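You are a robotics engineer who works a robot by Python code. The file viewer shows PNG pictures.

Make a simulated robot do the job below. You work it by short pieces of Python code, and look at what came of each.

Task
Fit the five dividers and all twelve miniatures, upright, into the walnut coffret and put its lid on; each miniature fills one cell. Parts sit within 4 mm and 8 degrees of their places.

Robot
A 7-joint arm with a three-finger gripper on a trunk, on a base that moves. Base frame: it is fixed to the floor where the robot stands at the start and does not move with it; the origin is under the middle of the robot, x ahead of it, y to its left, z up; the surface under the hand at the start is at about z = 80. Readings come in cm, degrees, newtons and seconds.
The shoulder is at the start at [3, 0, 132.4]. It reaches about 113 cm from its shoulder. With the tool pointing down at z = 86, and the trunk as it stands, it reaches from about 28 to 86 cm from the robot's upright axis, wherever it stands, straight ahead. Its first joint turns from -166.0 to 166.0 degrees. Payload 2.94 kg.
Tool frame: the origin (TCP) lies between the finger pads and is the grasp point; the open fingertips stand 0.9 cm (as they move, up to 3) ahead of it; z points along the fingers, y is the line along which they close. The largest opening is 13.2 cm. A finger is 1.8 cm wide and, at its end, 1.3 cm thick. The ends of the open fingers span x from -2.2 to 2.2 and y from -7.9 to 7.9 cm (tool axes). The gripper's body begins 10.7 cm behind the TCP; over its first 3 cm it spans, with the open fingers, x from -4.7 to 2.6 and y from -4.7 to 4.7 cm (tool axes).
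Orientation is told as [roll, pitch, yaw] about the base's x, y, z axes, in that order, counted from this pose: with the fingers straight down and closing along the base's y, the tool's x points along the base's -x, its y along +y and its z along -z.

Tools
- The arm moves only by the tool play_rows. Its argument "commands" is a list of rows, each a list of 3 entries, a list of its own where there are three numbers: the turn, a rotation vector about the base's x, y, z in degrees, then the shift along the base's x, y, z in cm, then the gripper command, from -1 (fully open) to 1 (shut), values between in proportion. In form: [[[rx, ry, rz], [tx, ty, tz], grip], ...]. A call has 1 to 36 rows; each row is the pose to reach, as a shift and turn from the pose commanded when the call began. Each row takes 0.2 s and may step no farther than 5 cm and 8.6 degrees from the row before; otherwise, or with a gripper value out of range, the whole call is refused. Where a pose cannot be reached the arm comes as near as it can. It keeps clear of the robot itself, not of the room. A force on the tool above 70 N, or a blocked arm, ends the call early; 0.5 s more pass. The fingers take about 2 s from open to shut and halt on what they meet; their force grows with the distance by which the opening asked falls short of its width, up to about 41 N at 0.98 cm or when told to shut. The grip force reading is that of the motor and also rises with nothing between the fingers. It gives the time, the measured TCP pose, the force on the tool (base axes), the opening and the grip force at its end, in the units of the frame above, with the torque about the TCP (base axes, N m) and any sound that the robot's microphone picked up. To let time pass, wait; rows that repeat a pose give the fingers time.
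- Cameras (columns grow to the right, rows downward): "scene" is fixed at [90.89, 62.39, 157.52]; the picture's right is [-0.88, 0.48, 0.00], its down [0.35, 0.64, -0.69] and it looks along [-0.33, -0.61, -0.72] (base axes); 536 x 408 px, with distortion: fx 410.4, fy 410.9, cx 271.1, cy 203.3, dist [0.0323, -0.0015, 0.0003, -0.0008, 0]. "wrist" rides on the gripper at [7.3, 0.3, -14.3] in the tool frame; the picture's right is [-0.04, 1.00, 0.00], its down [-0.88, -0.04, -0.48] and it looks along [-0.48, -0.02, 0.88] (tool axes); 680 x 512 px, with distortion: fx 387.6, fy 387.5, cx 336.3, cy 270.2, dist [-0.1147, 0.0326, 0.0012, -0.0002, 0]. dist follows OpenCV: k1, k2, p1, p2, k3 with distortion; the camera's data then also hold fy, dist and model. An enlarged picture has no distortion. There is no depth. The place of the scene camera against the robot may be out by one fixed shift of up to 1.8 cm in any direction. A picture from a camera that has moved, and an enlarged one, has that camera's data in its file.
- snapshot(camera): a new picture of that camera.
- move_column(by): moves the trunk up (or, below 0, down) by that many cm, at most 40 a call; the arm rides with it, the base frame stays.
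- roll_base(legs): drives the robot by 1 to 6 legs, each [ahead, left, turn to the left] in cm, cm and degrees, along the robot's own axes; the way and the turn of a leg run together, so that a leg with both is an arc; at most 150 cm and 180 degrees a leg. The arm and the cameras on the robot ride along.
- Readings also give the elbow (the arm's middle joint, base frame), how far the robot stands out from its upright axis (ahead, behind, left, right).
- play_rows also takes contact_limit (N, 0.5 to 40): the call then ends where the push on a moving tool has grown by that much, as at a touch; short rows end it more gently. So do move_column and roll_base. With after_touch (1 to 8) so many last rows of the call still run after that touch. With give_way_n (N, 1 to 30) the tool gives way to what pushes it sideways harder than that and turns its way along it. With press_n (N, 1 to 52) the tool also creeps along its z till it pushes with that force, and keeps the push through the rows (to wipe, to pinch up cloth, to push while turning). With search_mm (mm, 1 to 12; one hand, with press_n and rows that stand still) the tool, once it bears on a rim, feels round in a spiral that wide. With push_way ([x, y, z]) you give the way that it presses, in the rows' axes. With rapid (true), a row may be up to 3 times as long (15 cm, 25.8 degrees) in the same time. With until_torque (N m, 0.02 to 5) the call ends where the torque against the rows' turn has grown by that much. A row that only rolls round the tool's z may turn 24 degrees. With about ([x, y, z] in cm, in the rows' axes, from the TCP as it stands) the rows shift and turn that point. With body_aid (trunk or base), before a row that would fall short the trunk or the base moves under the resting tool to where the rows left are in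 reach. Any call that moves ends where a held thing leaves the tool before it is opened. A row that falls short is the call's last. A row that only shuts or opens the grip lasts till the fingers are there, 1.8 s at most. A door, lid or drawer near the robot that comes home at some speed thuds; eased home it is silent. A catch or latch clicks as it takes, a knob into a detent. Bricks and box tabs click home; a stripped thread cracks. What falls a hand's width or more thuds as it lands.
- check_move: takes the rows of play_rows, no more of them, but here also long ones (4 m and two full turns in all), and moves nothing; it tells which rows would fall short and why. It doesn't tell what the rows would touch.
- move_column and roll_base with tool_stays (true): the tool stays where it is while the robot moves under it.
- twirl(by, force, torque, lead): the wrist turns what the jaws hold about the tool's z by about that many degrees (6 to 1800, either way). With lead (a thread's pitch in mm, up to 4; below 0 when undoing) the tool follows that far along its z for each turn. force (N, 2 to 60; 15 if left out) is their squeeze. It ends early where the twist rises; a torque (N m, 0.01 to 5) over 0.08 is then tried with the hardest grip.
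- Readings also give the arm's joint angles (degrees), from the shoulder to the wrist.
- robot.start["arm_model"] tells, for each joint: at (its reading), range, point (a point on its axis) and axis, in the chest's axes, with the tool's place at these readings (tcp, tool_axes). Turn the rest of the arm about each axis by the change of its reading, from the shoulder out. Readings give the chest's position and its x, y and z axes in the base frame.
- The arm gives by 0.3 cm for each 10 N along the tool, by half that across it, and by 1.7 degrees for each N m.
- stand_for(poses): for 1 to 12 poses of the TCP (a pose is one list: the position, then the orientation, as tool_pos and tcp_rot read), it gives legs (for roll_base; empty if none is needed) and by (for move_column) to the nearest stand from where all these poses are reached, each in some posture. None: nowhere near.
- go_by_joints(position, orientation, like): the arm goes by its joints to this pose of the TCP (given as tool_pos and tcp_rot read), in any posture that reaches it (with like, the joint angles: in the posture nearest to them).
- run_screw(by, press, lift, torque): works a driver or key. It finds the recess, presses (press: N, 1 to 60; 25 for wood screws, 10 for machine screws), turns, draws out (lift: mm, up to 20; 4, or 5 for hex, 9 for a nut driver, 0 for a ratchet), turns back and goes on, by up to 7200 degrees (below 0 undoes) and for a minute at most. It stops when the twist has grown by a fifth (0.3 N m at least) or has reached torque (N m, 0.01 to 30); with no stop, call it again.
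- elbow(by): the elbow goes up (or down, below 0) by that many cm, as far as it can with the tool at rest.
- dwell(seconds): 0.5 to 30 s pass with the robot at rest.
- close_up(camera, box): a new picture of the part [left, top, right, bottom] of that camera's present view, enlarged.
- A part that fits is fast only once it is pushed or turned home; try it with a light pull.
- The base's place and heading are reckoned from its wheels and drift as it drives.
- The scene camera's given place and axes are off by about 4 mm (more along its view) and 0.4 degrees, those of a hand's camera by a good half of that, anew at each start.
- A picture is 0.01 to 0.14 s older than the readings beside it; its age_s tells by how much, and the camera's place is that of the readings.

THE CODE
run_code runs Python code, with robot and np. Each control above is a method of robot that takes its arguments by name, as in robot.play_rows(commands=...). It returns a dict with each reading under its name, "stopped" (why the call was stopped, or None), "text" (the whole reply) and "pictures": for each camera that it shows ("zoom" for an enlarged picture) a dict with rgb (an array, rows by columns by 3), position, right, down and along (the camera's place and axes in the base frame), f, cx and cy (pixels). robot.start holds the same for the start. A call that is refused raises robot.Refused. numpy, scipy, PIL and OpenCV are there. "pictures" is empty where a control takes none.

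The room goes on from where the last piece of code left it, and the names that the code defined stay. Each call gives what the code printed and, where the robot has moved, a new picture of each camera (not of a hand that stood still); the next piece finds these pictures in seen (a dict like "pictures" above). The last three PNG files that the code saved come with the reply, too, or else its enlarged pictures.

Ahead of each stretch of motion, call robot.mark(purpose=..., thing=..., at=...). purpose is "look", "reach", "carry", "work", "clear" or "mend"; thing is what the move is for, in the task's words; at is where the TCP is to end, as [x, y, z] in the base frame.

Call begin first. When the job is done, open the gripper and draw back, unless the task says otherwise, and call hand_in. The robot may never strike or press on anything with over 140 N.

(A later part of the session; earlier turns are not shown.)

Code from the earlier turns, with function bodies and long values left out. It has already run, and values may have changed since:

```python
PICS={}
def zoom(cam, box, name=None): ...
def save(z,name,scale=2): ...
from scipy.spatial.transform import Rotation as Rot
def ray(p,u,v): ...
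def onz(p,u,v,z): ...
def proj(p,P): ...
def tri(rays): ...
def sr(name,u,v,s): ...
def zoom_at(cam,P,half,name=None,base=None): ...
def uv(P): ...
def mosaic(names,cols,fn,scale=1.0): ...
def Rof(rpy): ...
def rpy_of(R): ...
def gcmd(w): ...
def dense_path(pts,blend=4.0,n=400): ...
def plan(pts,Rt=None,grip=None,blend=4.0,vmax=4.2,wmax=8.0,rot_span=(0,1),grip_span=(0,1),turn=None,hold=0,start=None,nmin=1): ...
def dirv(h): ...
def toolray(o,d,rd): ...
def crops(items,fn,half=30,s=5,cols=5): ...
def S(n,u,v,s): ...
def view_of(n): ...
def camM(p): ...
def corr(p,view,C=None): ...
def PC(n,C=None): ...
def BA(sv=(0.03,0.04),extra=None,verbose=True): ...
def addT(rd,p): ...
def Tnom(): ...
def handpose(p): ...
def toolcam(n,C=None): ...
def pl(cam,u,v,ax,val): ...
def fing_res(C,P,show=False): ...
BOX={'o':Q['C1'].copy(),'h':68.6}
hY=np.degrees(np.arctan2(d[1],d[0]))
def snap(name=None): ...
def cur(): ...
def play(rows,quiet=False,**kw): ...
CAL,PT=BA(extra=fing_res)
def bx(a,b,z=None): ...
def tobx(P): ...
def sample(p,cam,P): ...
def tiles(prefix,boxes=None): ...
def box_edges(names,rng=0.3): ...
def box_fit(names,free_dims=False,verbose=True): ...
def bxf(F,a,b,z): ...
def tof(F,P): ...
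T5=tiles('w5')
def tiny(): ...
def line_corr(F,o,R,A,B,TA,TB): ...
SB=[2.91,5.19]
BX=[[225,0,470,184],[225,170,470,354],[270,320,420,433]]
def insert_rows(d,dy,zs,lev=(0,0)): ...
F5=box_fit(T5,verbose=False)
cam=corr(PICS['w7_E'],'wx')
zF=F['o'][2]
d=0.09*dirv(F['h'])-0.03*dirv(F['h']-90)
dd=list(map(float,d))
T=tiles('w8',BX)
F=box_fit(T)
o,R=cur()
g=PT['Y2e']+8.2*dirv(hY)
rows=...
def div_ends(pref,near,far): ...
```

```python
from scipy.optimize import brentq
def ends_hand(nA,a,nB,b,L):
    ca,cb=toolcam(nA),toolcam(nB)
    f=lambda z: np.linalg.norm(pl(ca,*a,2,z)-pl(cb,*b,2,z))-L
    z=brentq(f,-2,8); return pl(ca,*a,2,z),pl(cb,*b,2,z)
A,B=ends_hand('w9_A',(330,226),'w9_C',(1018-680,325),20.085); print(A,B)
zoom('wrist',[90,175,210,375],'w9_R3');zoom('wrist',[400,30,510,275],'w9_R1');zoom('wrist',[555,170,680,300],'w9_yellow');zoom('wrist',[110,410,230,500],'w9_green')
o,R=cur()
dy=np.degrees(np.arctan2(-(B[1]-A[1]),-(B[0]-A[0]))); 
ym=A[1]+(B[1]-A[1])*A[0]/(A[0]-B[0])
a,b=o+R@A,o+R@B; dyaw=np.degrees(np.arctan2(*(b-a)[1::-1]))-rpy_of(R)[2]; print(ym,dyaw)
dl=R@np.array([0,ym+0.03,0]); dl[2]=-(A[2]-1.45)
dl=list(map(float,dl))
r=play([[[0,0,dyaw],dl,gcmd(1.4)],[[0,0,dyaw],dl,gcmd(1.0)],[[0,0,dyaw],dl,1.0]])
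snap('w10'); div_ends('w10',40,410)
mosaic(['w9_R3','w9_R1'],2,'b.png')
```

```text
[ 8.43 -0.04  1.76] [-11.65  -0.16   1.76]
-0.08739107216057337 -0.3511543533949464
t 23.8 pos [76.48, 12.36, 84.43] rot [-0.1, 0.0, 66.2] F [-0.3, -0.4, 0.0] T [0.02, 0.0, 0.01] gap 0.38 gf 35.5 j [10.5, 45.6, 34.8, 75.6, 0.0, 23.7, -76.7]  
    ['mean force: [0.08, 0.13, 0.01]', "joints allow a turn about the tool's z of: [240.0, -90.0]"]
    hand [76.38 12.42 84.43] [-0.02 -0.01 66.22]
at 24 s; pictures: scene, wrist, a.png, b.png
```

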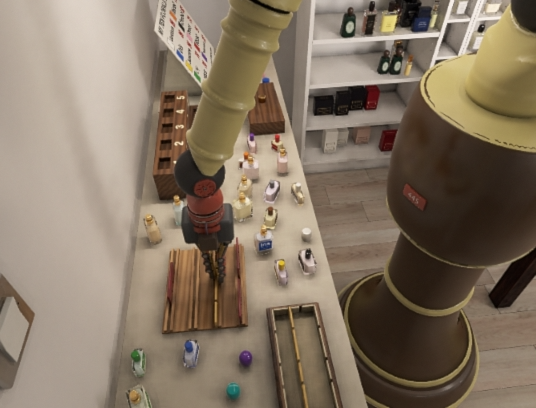

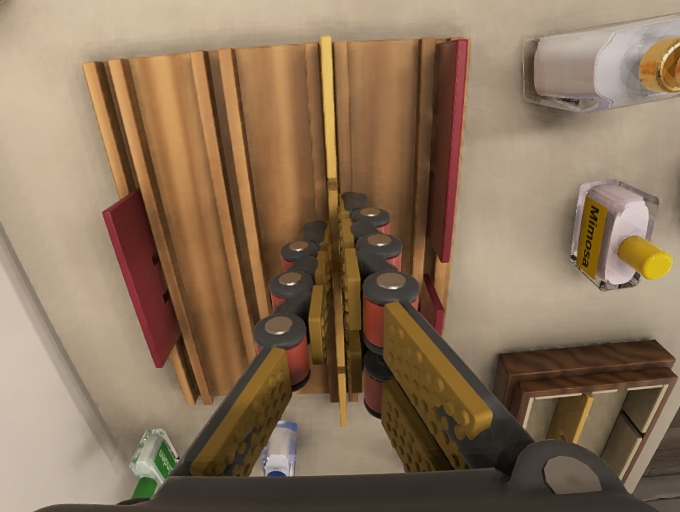

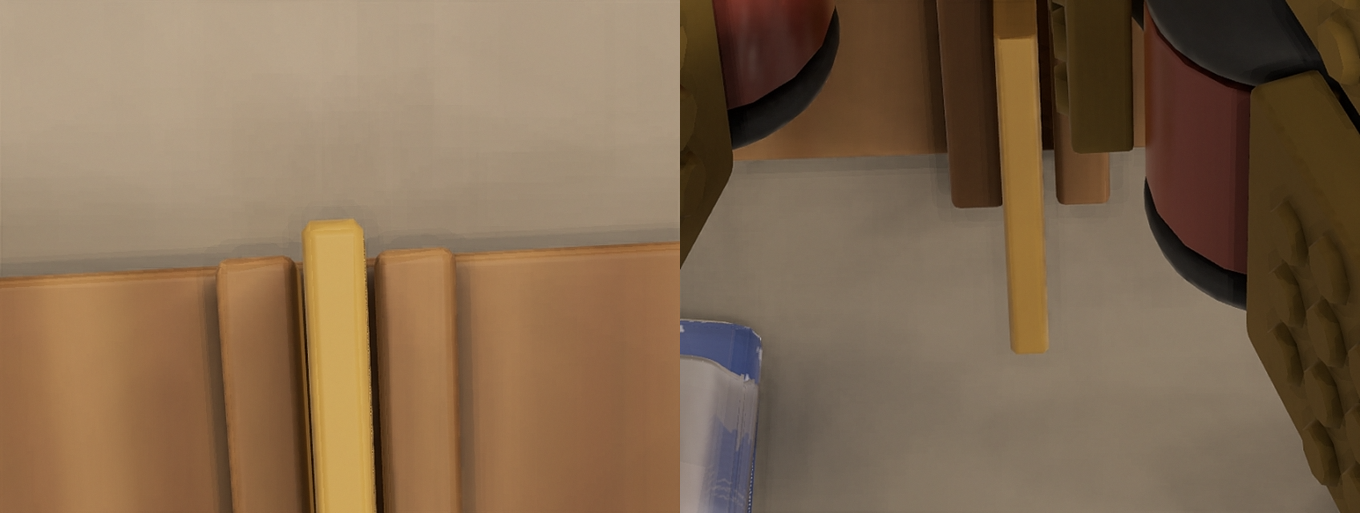

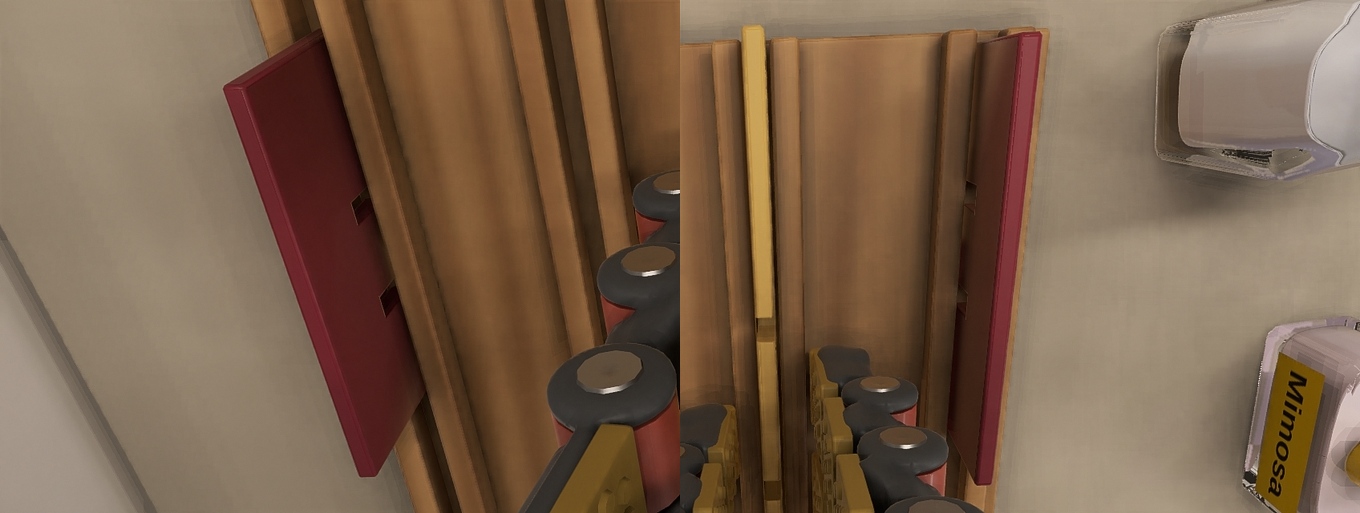

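```python
A,B=ends_hand('w10_A',(333,220),'w10_C',(1030-680,353),20.085); print(A,B)
BOX['o']=BOX['o']+0.03*dirv(BOX['h'])-0.07*dirv(BOX['h']-90); BOX['h']=68.44; BOX['zr']=83.17; BOX['zl']=83.07; BOX['o'][2]=83.17
mid=(A+B)/2; Rt=Rof([0,0,BOX['h']-180])
hov=bx(BOX['L']/2,SB[0])-Rt@np.r_[mid[:2],0]; hov[2]=BOX['zr']+0.65+2.7+A[2]
o,R=cur()
robot.mark(purpose='carry',thing='long divider',at=list(np.r_[hov[:2],84.9]))
top=94.5
rows=plan([np.r_[o[:2],top],np.r_[hov[:2],top-1],hov],Rt,blend=[4,5],vmax=3.6,wmax=8.4,rot_span=(0.17,0.93),turn=BOX['h']-180-rpy_of(R)[2],hold=2)
print(len(rows),robot.check_move(commands=rows)['text'])
for rw in rows[:12]: print(np.round(rw[0],1),np.round(o+rw[1],1))
tiny()
```

```text
[ 8.44 -0.01  1.4 ] [-11.64  -0.04   1.4 ]
28 every row is in reach
[0. 0. 0.] [76.4 12.4 86. ]
[0. 0. 0.] [76.4 12.4 89.2]
[-0.   0.  -3.6] [76.4 12.5 91.8]
[  0.    0.  -11.7] [76.2 13.1 93.1]
[  0.    0.  -19.9] [75.9 14.1 93.9]
[  0.   0. -28.] [75.6 15.3 94.3]
[  0.    0.  -36.2] [75.3 16.7 94.3]
[  0.    0.  -44.3] [74.9 18.  94.3]
[  0.    0.  -52.5] [74.5 19.4 94.2]
[  0.    0.  -60.7] [74.2 20.7 94.2]
[  0.    0.  -68.8] [73.8 22.  94.1]
[  0.   0. -77.] [73.5 23.4 94.1]
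at 24 s; pictures: scene, wrist, t.png
```

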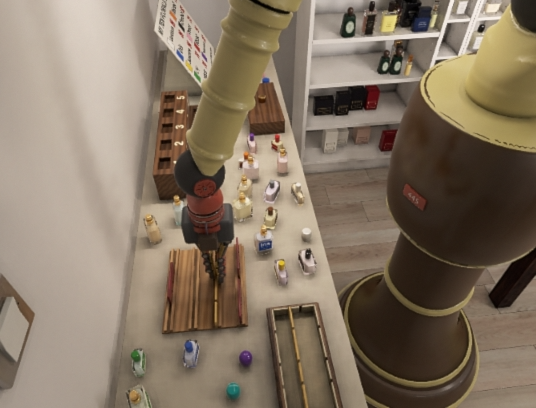

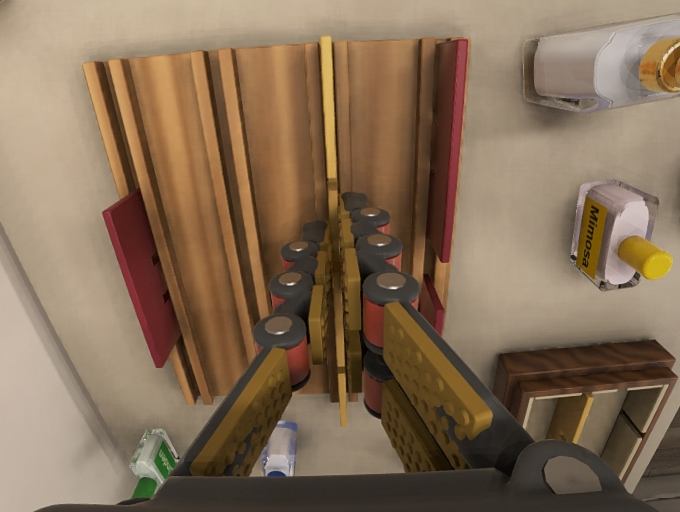

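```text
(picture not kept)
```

```python
r=play(rows); print(hov)
T=tiles('w11',BX); F=box_fit(T); o,R=handpose(PICS[T[0]])
Ab=A+[0,0,2.7]; Bb=B+[0,0,2.7]
d,dy=line_corr(F,o,R,Ab,Bb,(BOX['L']-.1,SB[0]),(0.1,SB[0])); print(F['o'])
div_ends('w11',40,410)
```

```text
t 30.4 pos [69.47, 38.63, 87.64] rot [-0.4, -0.1, -111.7] F [0.4, -0.4, -0.1] T [0.01, 0.03, 0.0] gap 0.38 gf 38.6 j [-16.5, 36.1, 38.8, 85.2, 0.4, 19.9, 127.8]  
    ['mean force: [0.25, 0.14, -0.33]', "joints allow a turn about the tool's z of: [40.0, -300.0]"]
    hand [69.29 38.68 87.67] [  -0.28   -0.08 -111.66]
[69.35 38.96 87.92]
box fit: shift(a,b) -0.049 -0.066 dyaw -0.00 dz 0.01 dL -0.00 dW 0.00 {np.str_('a0'): (16, -0.001, 0.009), np.str_('a1'): (44, -0.0, 0.001), np.str_('b0'): (45, -0.001, 0.002), np.str_('b1'): (71, 0.001, 0.002)}
ends [19.94  3.04 83.56] [-0.14  2.97 83.59] -> shift a,b 0.243 -0.101 yaw 0.19
[62.23 29.09 83.18]
at 30 s; pictures: scene, wrist, a.png
```

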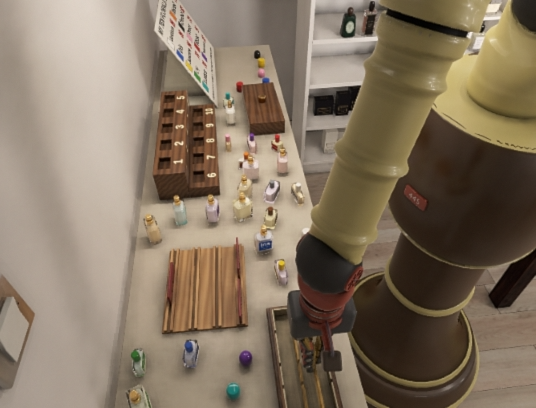

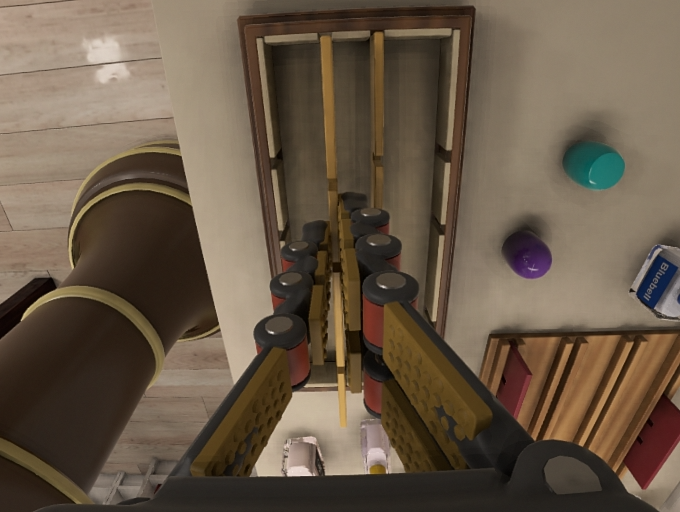

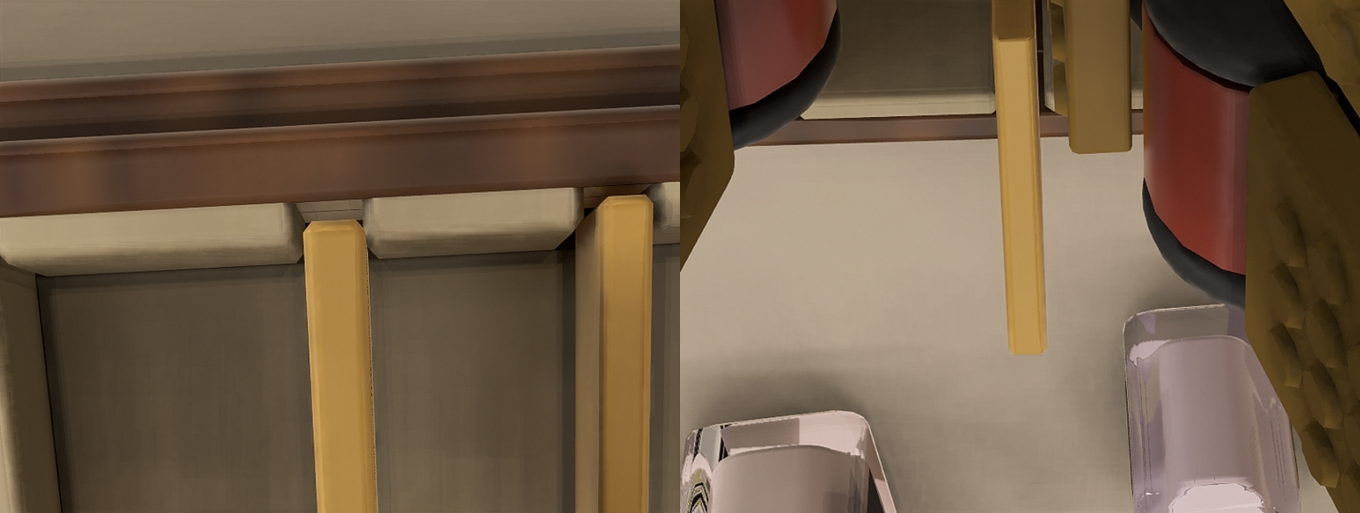

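```python
cam=corr(PICS['w11_A'],'wx'); zl=F['o'][2]-0.1
print([tof(F,onz(cam,u,v,zl)) for u,v in [(298,207),(366,203),(582,191),(648,187)]], 'Y1 end',tof(F,onz(cam,627,197,zl+.37)))
A,B=ends_hand('w11_A',(333,220),'w11_C',(1027-680,354),20.085); Ab=A+[0,0,2.7]; Bb=B+[0,0,2.7]
def level(R): return np.degrees(Rot.from_matrix(Rof([0,0,rpy_of(R)[2]])@R.T).as_rotvec())[:2]
SB=[2.93,5.19]
d,dy=line_corr(F,o,R,Ab,Bb,(BOX['L']-.1,SB[0]),(0.1,SB[0]))
r=play(insert_rows(d,dy,[0.0,0.05,0.15,0.3,0.55,0.9,1.4,1.9,2.3,2.6,2.8,3.0,3.2],level(R)*0.5),contact_limit=4)
T=tiles('w12',BX); F=box_fit(T); o,R=handpose(PICS[T[0]])
line_corr(F,o,R,A,B,(BOX['L']-.1,SB[0]),(0.1,SB[0])); print(F['o'])
div_ends('w12',40,410)
```

```text
[array([20.25,  2.71, 83.08]), array([20.26,  3.23, 83.08]), array([20.26,  4.9 , 83.08]), array([20.26,  5.4 , 83.08])] Y1 end [20.18  5.21 83.45]
ends [19.94  3.04 83.57] [-0.14  2.94 83.6 ] -> shift a,b 0.244 -0.068 yaw 0.28
t 33.8 pos [69.53, 38.95, 84.81] rot [0.2, -0.2, -111.3] F [1.3, 0.2, -0.2] T [0.03, -0.04, -0.05] gap 0.38 gf 38.2 j [-16.9, 39.2, 39.5, 83.1, -0.6, 17.7, 128.8] STOP stopped in row 13: the force on the tool changed by as much as was asked; the commanded pose now lies on the row's line, as far along as the tool got
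    ["joints allow a turn about the tool's z of: [40.0, -300.0]", "stopped in row 13: the force on the tool changed by as much as was asked; the commanded pose now lies on the row's line, as far along as the tool got"]
    hand [69.36 39.01 84.68] [   0.24   -0.07 -111.13]
box fit: shift(a,b) 0.003 0.015 dyaw 0.21 dz -0.22 dL -0.00 dW -0.00 {np.str_('a0'): (26, -0.0, 0.005), np.str_('a1'): (42, -0.001, 0.002), np.str_('b0'): (53, -0.0, 0.007), np.str_('b1'): (21, -0.001, 0.002)}
ends [20.24  2.88 83.28] [ 0.15  2.89 83.3 ] -> shift a,b -0.052 0.046 yaw -0.04
[62.35 29.08 82.95]
at 34 s; pictures: scene, wrist, a.png
```

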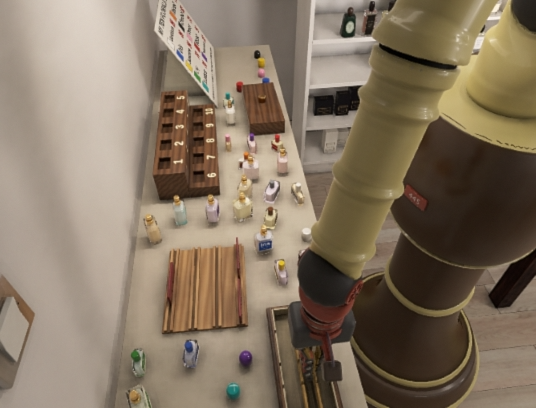

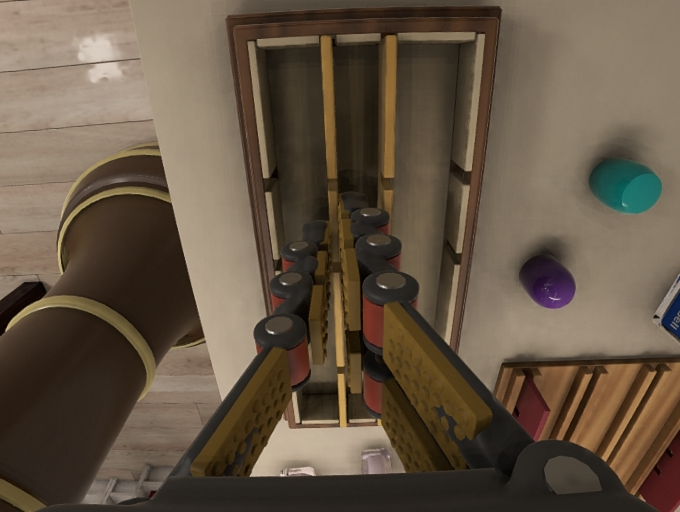

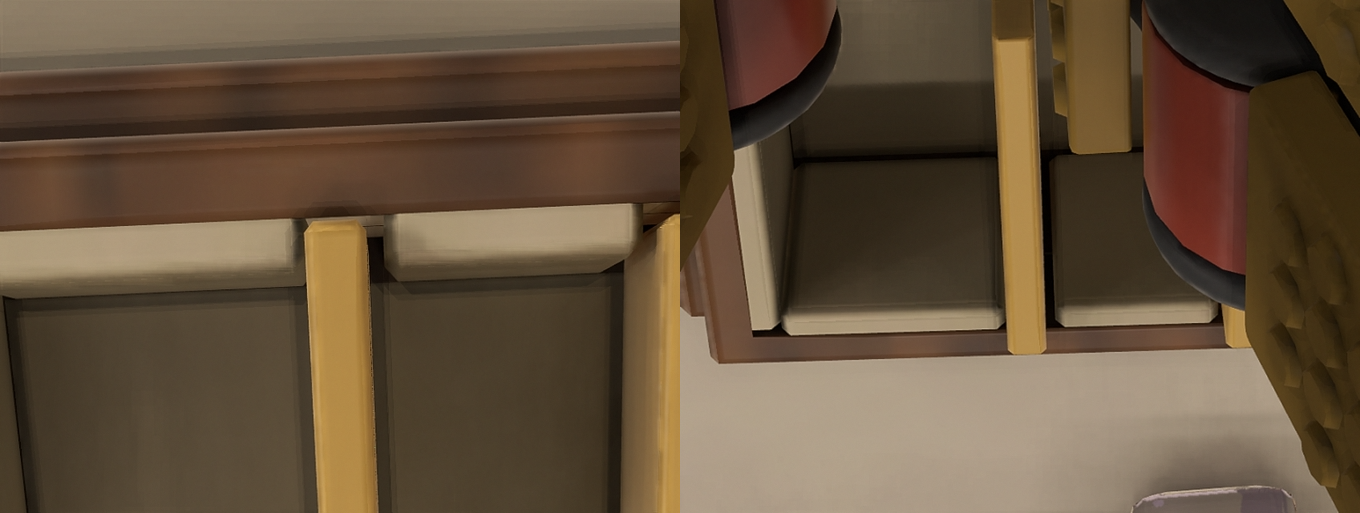

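```python
def vplane(cam,u,v,P0,h):
    o,d=ray(cam,u,v); n=dirv(h+90); return o+d*((P0-o)@n)/(d@n)
def cw(n): return corr(PICS[n],'wx')
zR=84.02
RED={}
for nm,ends,face,slots in [('R3',[('w9_R3',234,89),('w9_R3',368,475)],+1,[('w9_R3',352,203),('w9_R3',358,223),('w9_R3',380,297),('w9_R3',386,316)]),
  ('R1',[('w3_R1',428,27),('w3_R1',318,481)],-1,[('w3_R1',320,185),('w3_R1',317,208),('w3_R1',299,290),('w3_R1',296,311)]),
  ('R2',[('w2_R2',349,117),('w2_R2',305,459)],-1,[('w3_R2',257,243),('w3_R2',253,267),('w3_R2',235,355),('w3_R2',231,375)])]:
    E=[onz(cw(n),u,v,zR) for n,u,v in ends]; h=np.degrees(np.arctan2(*(E[1]-E[0])[1::-1]))
    E0=E[0] if nm!='R2' else onz(cw('w3_R2'),372,147,zR)
    sl=[vplane(cw(n),u,v,E0+face*0.2*dirv(h+90),h) for n,u,v in slots]
    print(nm,E,'len',np.linalg.norm(E[1]-E[0]).round(2),'h',h.round(2),'slots',[round((s-E0)@dirv(h),2) for s in sl],[round(s[2],2) for s in sl])
    RED[nm]=(E,h)
E=[onz(cw('w9_R1'),u,v,zR) for u,v in [(1030-680,33),(985-680,484)]]; print(E,np.linalg.norm(E[1]-E[0]))
print(onz(cw('w7_R2'),982-680,373,zR))
tiny()
```

```text
R3 [array([83.81,  6.21, 84.02]), array([87.15, 13.87, 84.02])] len 8.35 h 66.42 slots [np.float64(3.12), np.float64(3.57), np.float64(5.31), np.float64(5.79)] [np.float64(81.94), np.float64(81.94), np.float64(81.96), np.float64(81.95)]
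R1 [array([68.85,  6.69, 84.02]), array([72.25, 14.46, 84.02])] len 8.48 h 66.41 slots [np.float64(2.62), np.float64(3.06), np.float64(4.77), np.float64(5.23)] [np.float64(81.88), np.float64(81.95), np.float64(81.89), np.float64(81.95)]
R2 [array([73.28, 16.76, 84.02]), array([76.65, 24.52, 84.02])] len 8.46 h 66.52 slots [np.float64(3.17), np.float64(3.63), np.float64(5.46), np.float64(5.9)] [np.float64(81.89), np.float64(81.92), np.float64(81.9), np.float64(81.9)]
[array([68.84,  6.77, 84.02]), array([72.17, 14.51, 84.02])] 8.420824415923793
[76.47 24.73 84.02]
at 34 s; pictures: t.png
```

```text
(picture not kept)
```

```python
o,R=cur()
d=-0.04*dirv(BOX['h'])+0.04*dirv(BOX['h']-90); dd=list(map(float,d))
robot.mark(purpose='clear',thing='long divider',at=list(o+d))
r=play([[[0,0,0],dd,1.0],[[0,0,0],dd,gcmd(0.95)]],quiet=True)
print(r['finger_gap'],r['ft_force'])
o,R=cur()
g=np.array([74.95,20.68,86.0]); hR=66.4
robot.mark(purpose='reach',thing='short divider',at=list(g))
rows=plan([o+[0,0,6.0],g+[0,0,5],g],Rof([0,0,hR-180]),grip=gcmd(1.8),blend=[3.0,3.5],grip_span=(0.25,0.55),rot_span=(0.2,0.7),vmax=3.6,hold=2)
print(len(rows)); r=play(rows); print(g)
snap('w13'); div_ends('w13',135,320)
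```

```text
["joints allow a turn about the tool's z of: [40.0, -300.0]"]
0.99 [-0.2, -0.1, 0.9]
12
t 37.8 pos [75.35, 20.79, 85.91] rot [-0.1, 0.2, -113.7] F [0.5, 0.4, 0.8] T [-0.01, 0.04, 0.01] gap 1.81 gf 0.1 j [2.6, 41.4, 36.9, 78.8, 0.7, 22.7, 110.5]  
    ['mean force: [0.01, -0.04, -0.13]', "joints allow a turn about the tool's z of: [60.0, -280.0]"]
    hand [75.36 20.78 86.02] [  -0.09    0.2  -113.69]
[74.95 20.68 86.  ]
at 38 s; pictures: scene, wrist, a.png
```

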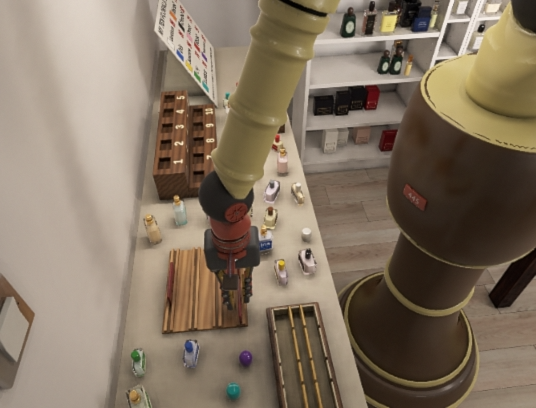

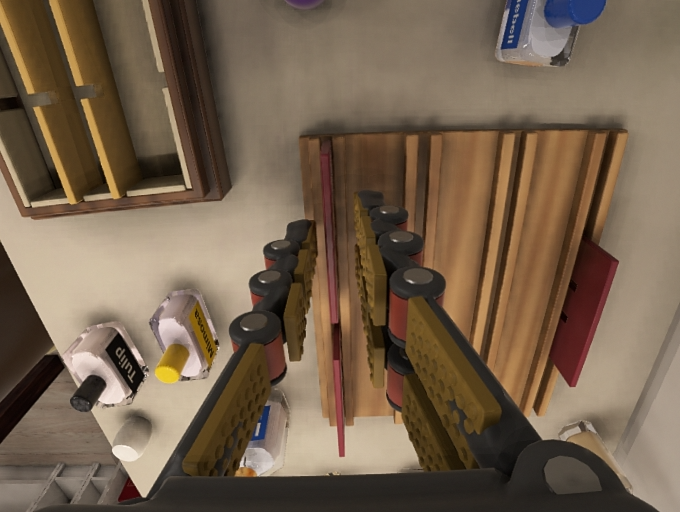

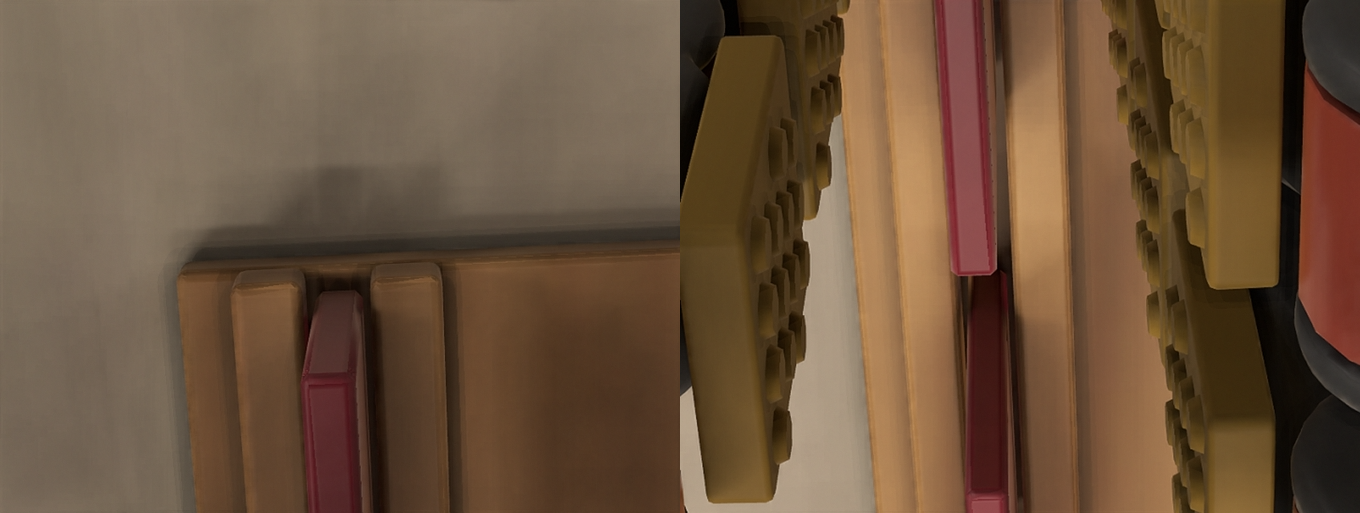

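```python
LR=8.46; HR=3.55
def center_and_shut(A,B,ztop,x0=None):
    o,R=cur()
    a,b=o+R@A,o+R@B; dyaw=(np.degrees(np.arctan2(*(b-a)[1::-1]))-rpy_of(R)[2]+180)%360-180
    ym=A[1]+(B[1]-A[1])*A[0]/(A[0]-B[0])
    dl=R@np.array([0 if x0 is None else x0,ym+0.03,0]); dl[2]=-(A[2]-ztop); dl=list(map(float,dl)); lv=level(R)*0.7
    print('corr',np.round(dl,2),round(dyaw,2))
    rv=[float(lv[0]),float(lv[1]),float(dyaw)]
    return play([[rv,dl,gcmd(1.5)],[rv,dl,gcmd(1.1)],[rv,dl,1.0]])
A,B=ends_hand('w13_A',(327,374),'w13_C',(974-680,274),LR); print(A,B)
print('bottom',pl(toolcam('w13_A'),338,293,0,A[0]))
zoom('wrist',[540,230,660,400],'w13_R3');zoom('wrist',[0,70,240,230],'w13_box');zoom('wrist',[55,280,230,415],'w13_yb');zoom('wrist',[480,0,620,90],'w13_blue')
r=center_and_shut(A,B,1.93,x0=(A[0]+B[0])/2)
snap('w14'); div_ends('w14',135,320)
save(PICS['w13_box'],'b.png',1.3)
```

```text
[ 4.13 -0.29  1.9 ] [-4.33 -0.28  1.9 ]
bottom [ 4.13 -0.28  5.11]
corr [-0.28  0.01  0.03] 0.09
t 39.5 pos [74.93, 20.76, 85.99] rot [-0.1, 0.1, -113.7] F [0.4, 0.1, -0.2] T [0.01, 0.0, -0.01] gap 0.41 gf 39.1 j [2.6, 41.0, 37.1, 79.3, 0.5, 22.5, 110.7]  
    ['mean force: [-0.24, -0.09, 0.17]', "joints allow a turn about the tool's z of: [60.0, -280.0]"]
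    hand [74.85 20.71 85.98] [  -0.22    0.01 -113.67]
at 40 s; pictures: scene, wrist, a.png, b.png
```

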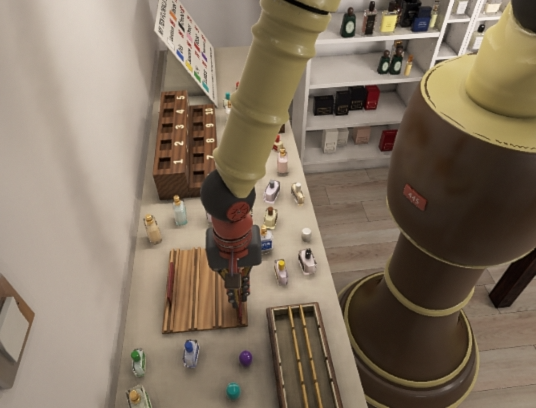

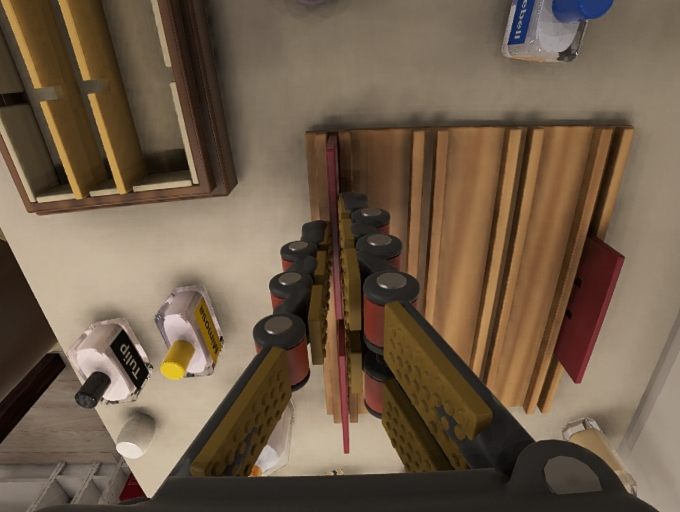

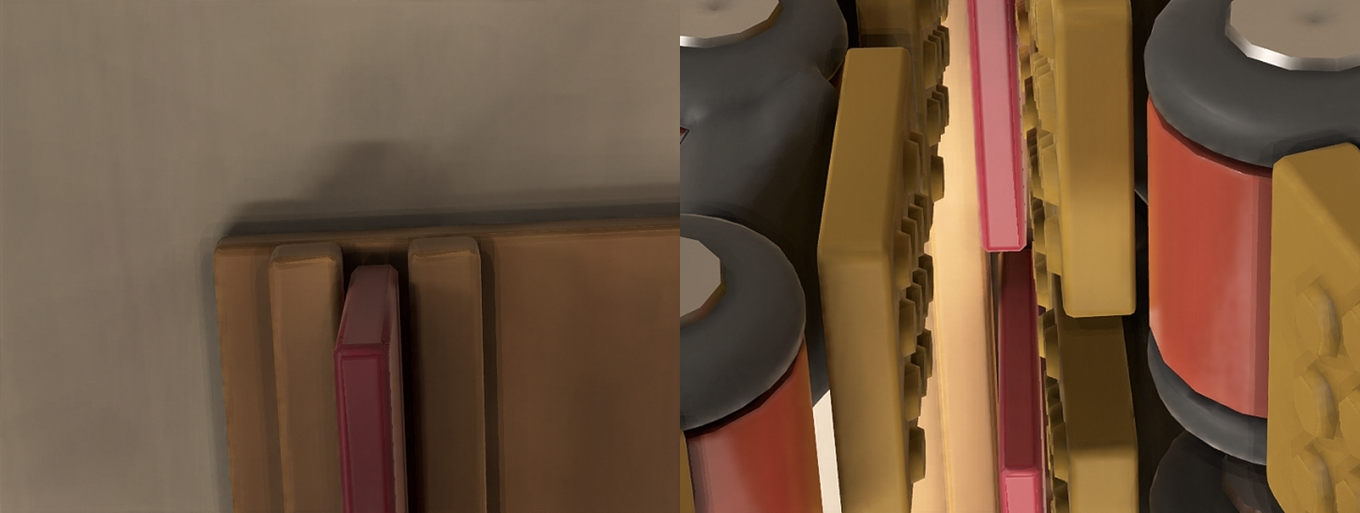

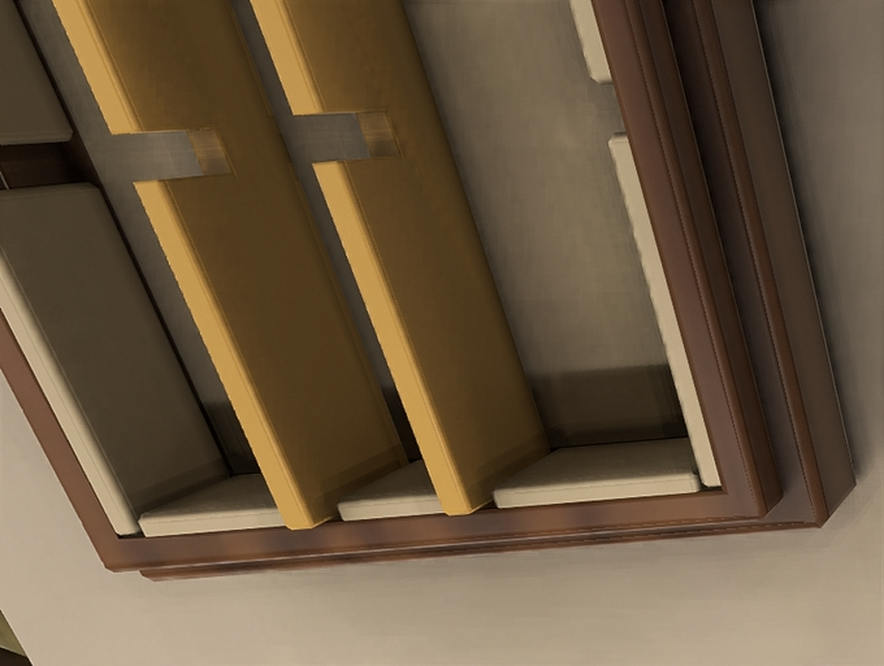

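```python
A,B=ends_hand('w14_A',(362,346),'w14_C',(1006-680,250),LR); print(A,B)
print('bottom',pl(toolcam('w14_A'),375,266,0,A[0]),pl(toolcam('w14_A'),375,266,2,A[2]+HR))
SA=[4.70,10.90,14.73]
def carry_red(A,B,a,top=92.3):
    mid=(A+B)/2; yaw=BOX['h']-90; Rt=Rof([0,0,yaw])
    hov=bx(a,BOX['W']/2)-Rt@np.r_[mid[:2],0]; hov[2]=BOX['zr']+0.3+0.55+HR+A[2]
    o,R=cur()
    robot.mark(purpose='carry',thing='short divider',at=list(np.r_[hov[:2],86.3]))
    L=np.linalg.norm((hov-o)[:2])+(top-o[2])+(top-hov[2])
    rows=plan([np.r_[o[:2],top],np.r_[hov[:2],top],hov],Rt,blend=[3,2.6],vmax=3.6,wmax=8.3,rot_span=(3.6/L,0.92),hold=2)
    print(len(rows)); r=play(rows); print(hov); return r
r=carry_red(A,B,SA[0])
BXR=[[60,60,360,286],[340,60,680,316],[60,200,360,426],[340,200,680,456]]
T=tiles('w15',BXR); F=box_fit(T); o,R=handpose(PICS[T[0]])
div_ends('w15',135,320)
```

```text
[ 4.29 -0.04  2.01] [-4.17  0.    2.01]
bottom [4.29 0.03 5.37] [4.26 0.03 5.56]
16
t 43.2 pos [68.18, 31.86, 89.66] rot [0.3, 0.0, -21.3] F [0.4, 0.4, -0.8] T [0.0, 0.01, -0.03] gap 0.41 gf 39.1 j [-9.5, 30.7, 41.3, 89.8, 0.8, 17.8, 30.2]  
    ['mean force: [0.09, 0.05, -0.75]', "joints allow a turn about the tool's z of: [140.0, -200.0]"]
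    hand [68.21 31.91 89.43] [  0.22   0.06 -21.34]
[68.14 31.88 89.58]
box fit: shift(a,b) -0.027 0.150 dyaw 0.11 dz -0.15 dL 0.00 dW -0.00 {np.str_('a0'): (69, -0.002, 0.003), np.str_('a1'): (65, 0.002, 0.007), np.str_('b0'): (94, 0.003, 0.003), np.str_('b1'): (97, -0.003, 0.021)}
at 43 s; pictures: scene, wrist, a.png
```

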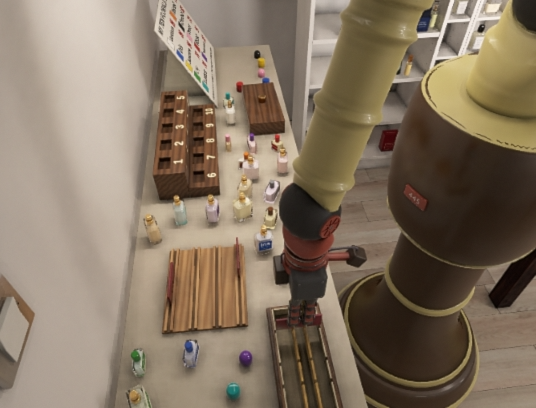

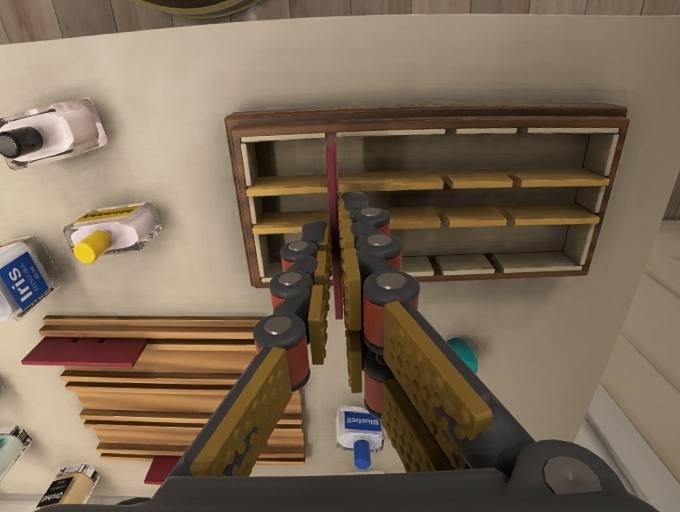

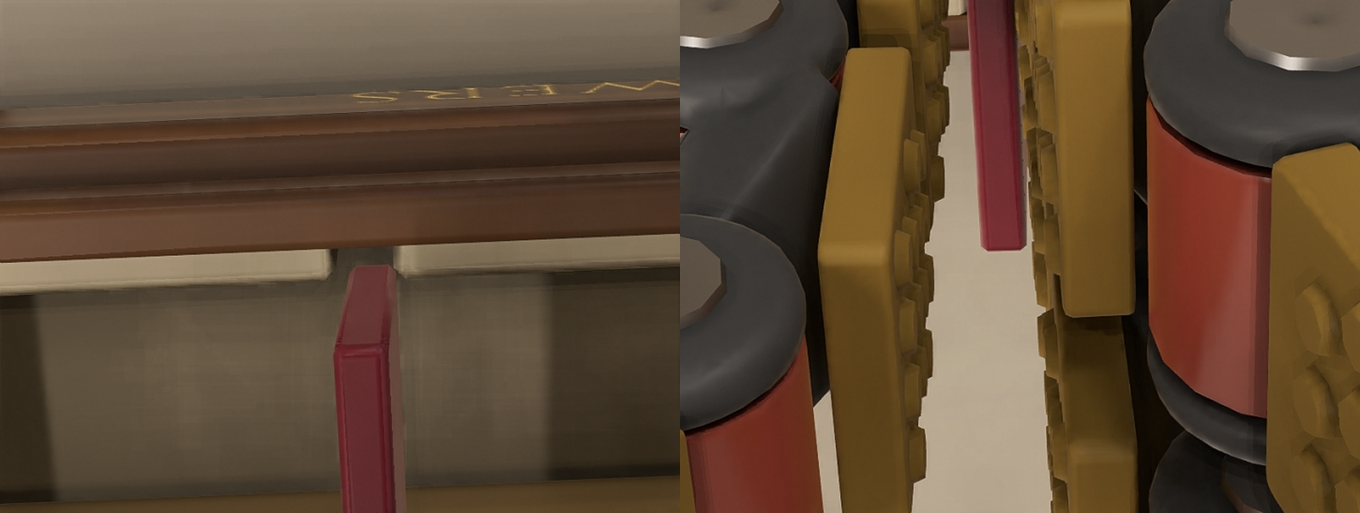

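```python
Ab=pl(toolcam('w15_A'),373,266,2,A[2]+HR); Bb=B+(Ab-A); print(Ab,Bb)
cam=cw('w15_A'); print([tof(F,onz(cam,u,v,F['o'][2]-.1)) for u,v in [(329,260),(397,257)]])
def red_corr(F,o,R,Ab,Bb,a): 
    m=(BOX['W']-LR)/2
    return line_corr(F,o,R,Ab,Bb,(a,m),(a,BOX['W']-m))
d,dy=red_corr(F,o,R,Ab,Bb,SA[0]+0.01)
zb=(o+R@Ab)[2]-F['o'][2]; print('bottom above rim',zb)
tot=zb+2.42
zs=[0,0.05,0.15,0.3,0.5,0.8,1.2,1.6,2.0,2.4]+[tot-.5,tot-.25,tot,tot+.2,tot+.35]
r=play(insert_rows(d,dy,zs),contact_limit=4)
T=tiles('w16',BXR); F=box_fit(T); o,R=handpose(PICS[T[0]])
red_corr(F,o,R,A,B,SA[0]); print('top above rim',(o+R@A)[2]-F['o'][2])
div_ends('w16',135,320)
```

```text
[4.26 0.01 5.56] [-4.2   0.05  5.56]
[array([ 4.42,  0.12, 82.92]), array([ 5.03,  0.12, 82.92])]
ends [ 4.83  0.04 83.88] [ 4.88  8.5  83.87] -> shift a,b -0.144 0.083 yaw -0.38
bottom above rim 0.8624023023315743
t 46.5 pos [68.15, 31.68, 86.42] rot [0.2, 0.0, -21.8] F [0.3, 0.1, 0.2] T [0.0, 0.0, -0.01] gap 0.41 gf 38.5 j [-9.4, 34.3, 42.0, 87.4, 0.7, 15.9, 30.6] STOP stopped in row 14: the force on the tool changed by as much as was asked; the commanded pose now lies on the row's line, as far along as the tool got
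    ["joints allow a turn about the tool's z of: [140.0, -200.0]", "stopped in row 14: the force on the tool changed by as much as was asked; the commanded pose now lies on the row's line, as far along as the tool got"]
    hand [68.14 31.73 86.51] [  0.21  -0.01 -21.88]
box fit: shift(a,b) -0.131 0.063 dyaw 0.07 dz 0.06 dL 0.00 dW -0.00 {np.str_('a0'): (64, -0.001, 0.002), np.str_('a1'): (69, 0.001, 0.004), np.str_('b0'): (91, 0.001, 0.003), np.str_('b1'): (105, 0.001, 0.053)}
ends [ 4.71  0.11 84.5 ] [ 4.69  8.57 84.51] -> shift a,b 0.002 0.015 yaw 0.13
top above rim 1.2769259136691034
at 46 s; pictures: scene, wrist, a.png
```

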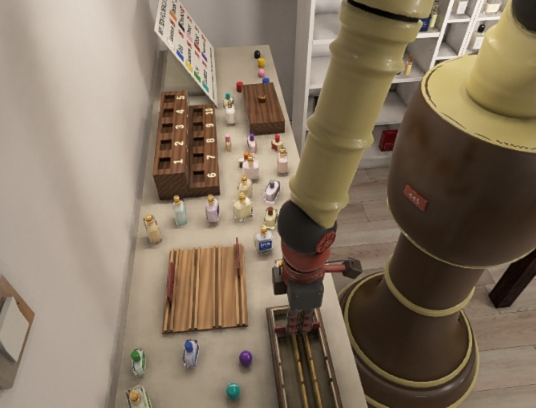

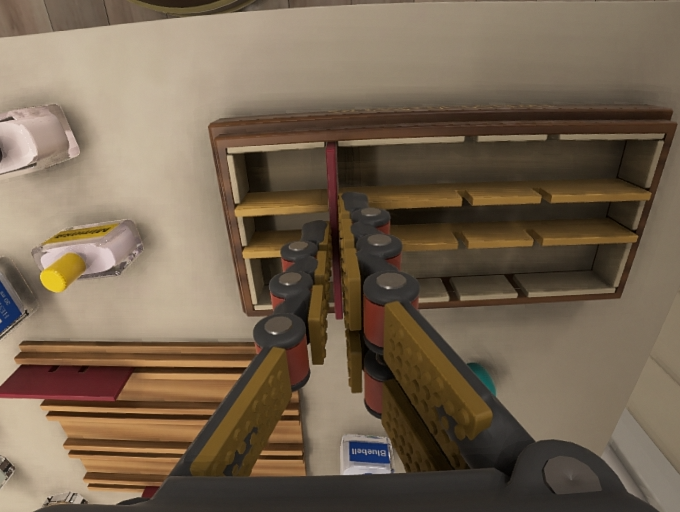

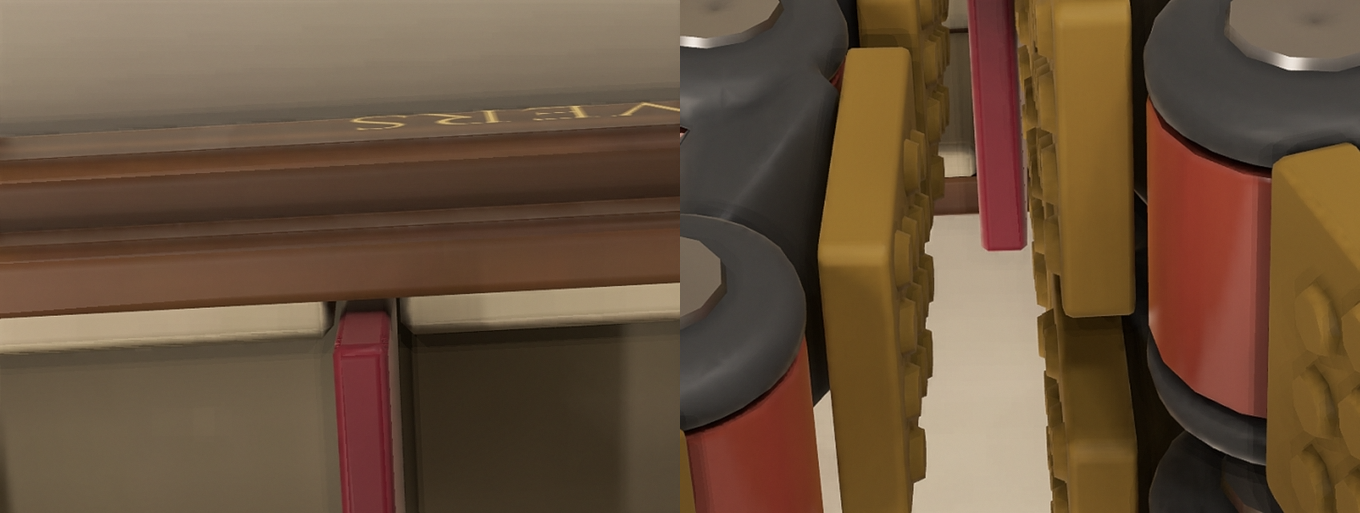

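```python
def release(thing,w):
    o,R=cur(); robot.mark(purpose='clear',thing=thing,at=list(o))
    r=play([[[0,0,0],[0,0,0.0],gcmd(w)]],quiet=True); print('released gap',r['finger_gap'],r['ft_force'])
def reach_red(g,yaw,up=5.0):
    o,R=cur(); robot.mark(purpose='reach',thing='short divider',at=list(g))
    L=np.linalg.norm((g-o)[:2])+2*up
    rows=plan([o+[0,0,up],g+[0,0,up],g],Rof([0,0,yaw]),grip=gcmd(2.0),blend=[2.8,3.2],grip_span=(0.2,0.55),rot_span=(2.2/L,1-3/L),vmax=3.6,wmax=8.3,hold=2)
    print(len(rows)); r=play(rows); print(g)
release('short divider',1.2)
reach_red(np.array([85.5,10.02,86.0]),hR-180)
snap('w17'); div_ends('w17',135,320)
```

```text
['mean force: [0.07, 0.34, 0.35]', "joints allow a turn about the tool's z of: [140.0, -200.0]"]
released gap 1.2 [-0.3, 0.7, 0.5]
16
t 51.3 pos [85.57, 10.02, 85.93] rot [0.1, 0.1, -113.5] F [-0.1, -0.7, 1.1] T [0.0, -0.03, -0.01] gap 1.92 gf 0.1 j [11.0, 54.5, 28.1, 61.2, 0.2, 35.7, 102.4]  
    ['mean force: [0.41, -0.15, -0.26]', "joints allow a turn about the tool's z of: [70.0, -270.0]"]
    hand [85.53 10.11 85.9 ] [   0.14    0.07 -113.55]
[85.5  10.02 86.  ]
at 51 s; pictures: scene, wrist, a.png
```

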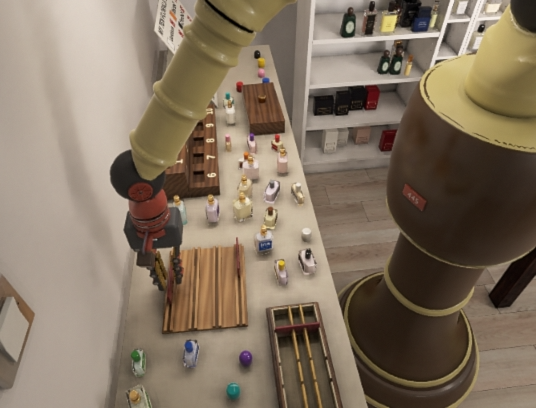

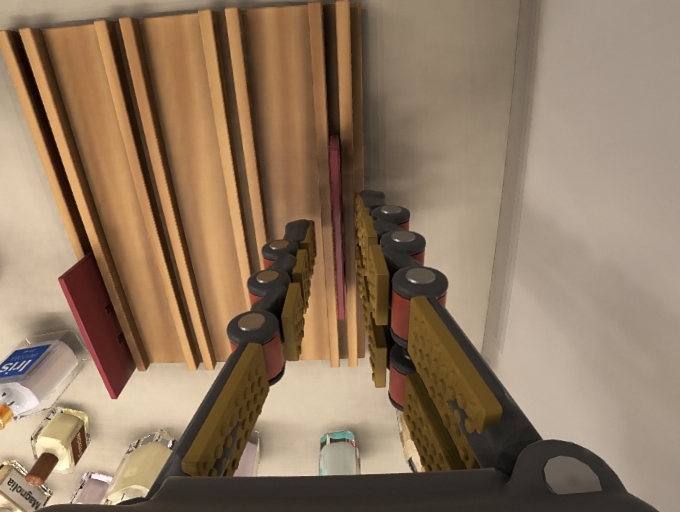

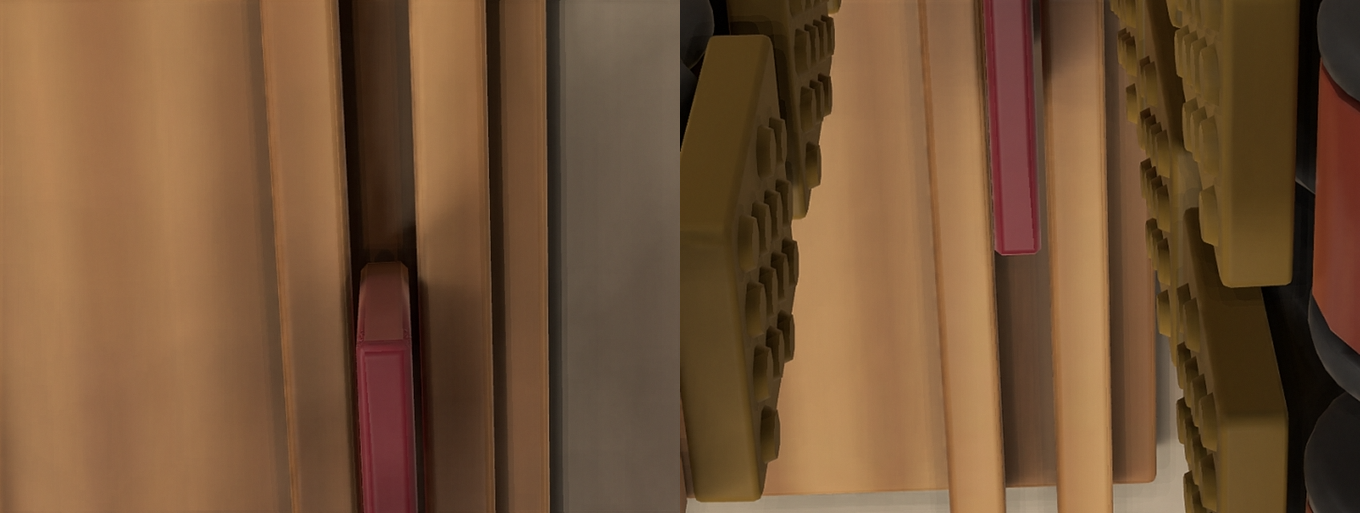

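```python
A,B=ends_hand('w17_A',(384,342),'w17_C',(1018-680,254),LR); print(A,B)
zoom('wrist',[440,0,680,180],'w17_wall')
r=center_and_shut(A,B,1.95)
print(r['finger_gap']); assert 0.3<r['finger_gap']<0.5
A=np.array([A[0],-0.02,1.97]); B=np.array([B[0],-0.01,1.97])
r=carry_red(A,B,SA[1])
BXR=[[30,60,360,308],[340,60,680,316],[30,200,360,448],[340,200,680,456]]
T=tiles('w18',BXR); F=box_fit(T); o,R=handpose(PICS[T[0]])
div_ends('w18',135,320)
```

```text
[4.34 0.12 1.88] [-4.12  0.1   1.88]
corr [ 0.13 -0.06  0.07] -0.12
t 52.8 pos [85.74, 10.07, 85.96] rot [0.0, 0.0, -113.5] F [0.1, 0.2, -0.4] T [0.02, 0.01, 0.0] gap 0.4 gf 34.8 j [11.0, 54.7, 27.9, 61.0, 0.2, 36.1, 102.5]  
    ['mean force: [-0.02, 0.29, -0.1]', "joints allow a turn about the tool's z of: [70.0, -270.0]"]
    hand [85.59 10.06 85.88] [   0.01    0.02 -113.52]
0.4
17
t 57.2 pos [70.5, 37.4, 89.74] rot [-0.1, 0.0, -21.6] F [-0.6, -0.2, 0.0] T [0.01, 0.02, -0.01] gap 0.4 gf 38.2 j [-14.9, 33.6, 39.3, 84.9, 0.3, 21.9, 36.4]  
    ['mean force: [0.16, 0.21, -0.43]', "joints allow a turn about the tool's z of: [130.0, -210.0]"]
    hand [70.43 37.41 89.82] [  0.02   0.1  -21.73]
[70.46 37.63 89.54]
box fit: shift(a,b) -0.181 0.055 dyaw 0.05 dz 0.06 dL 0.00 dW -0.00 {np.str_('a0'): (69, -0.002, 0.003), np.str_('a1'): (66, 0.002, 0.005), np.str_('b0'): (94, 0.002, 0.012), np.str_('b1'): (102, -0.002, 0.041)}
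at 57 s; pictures: scene, wrist, a.png
```

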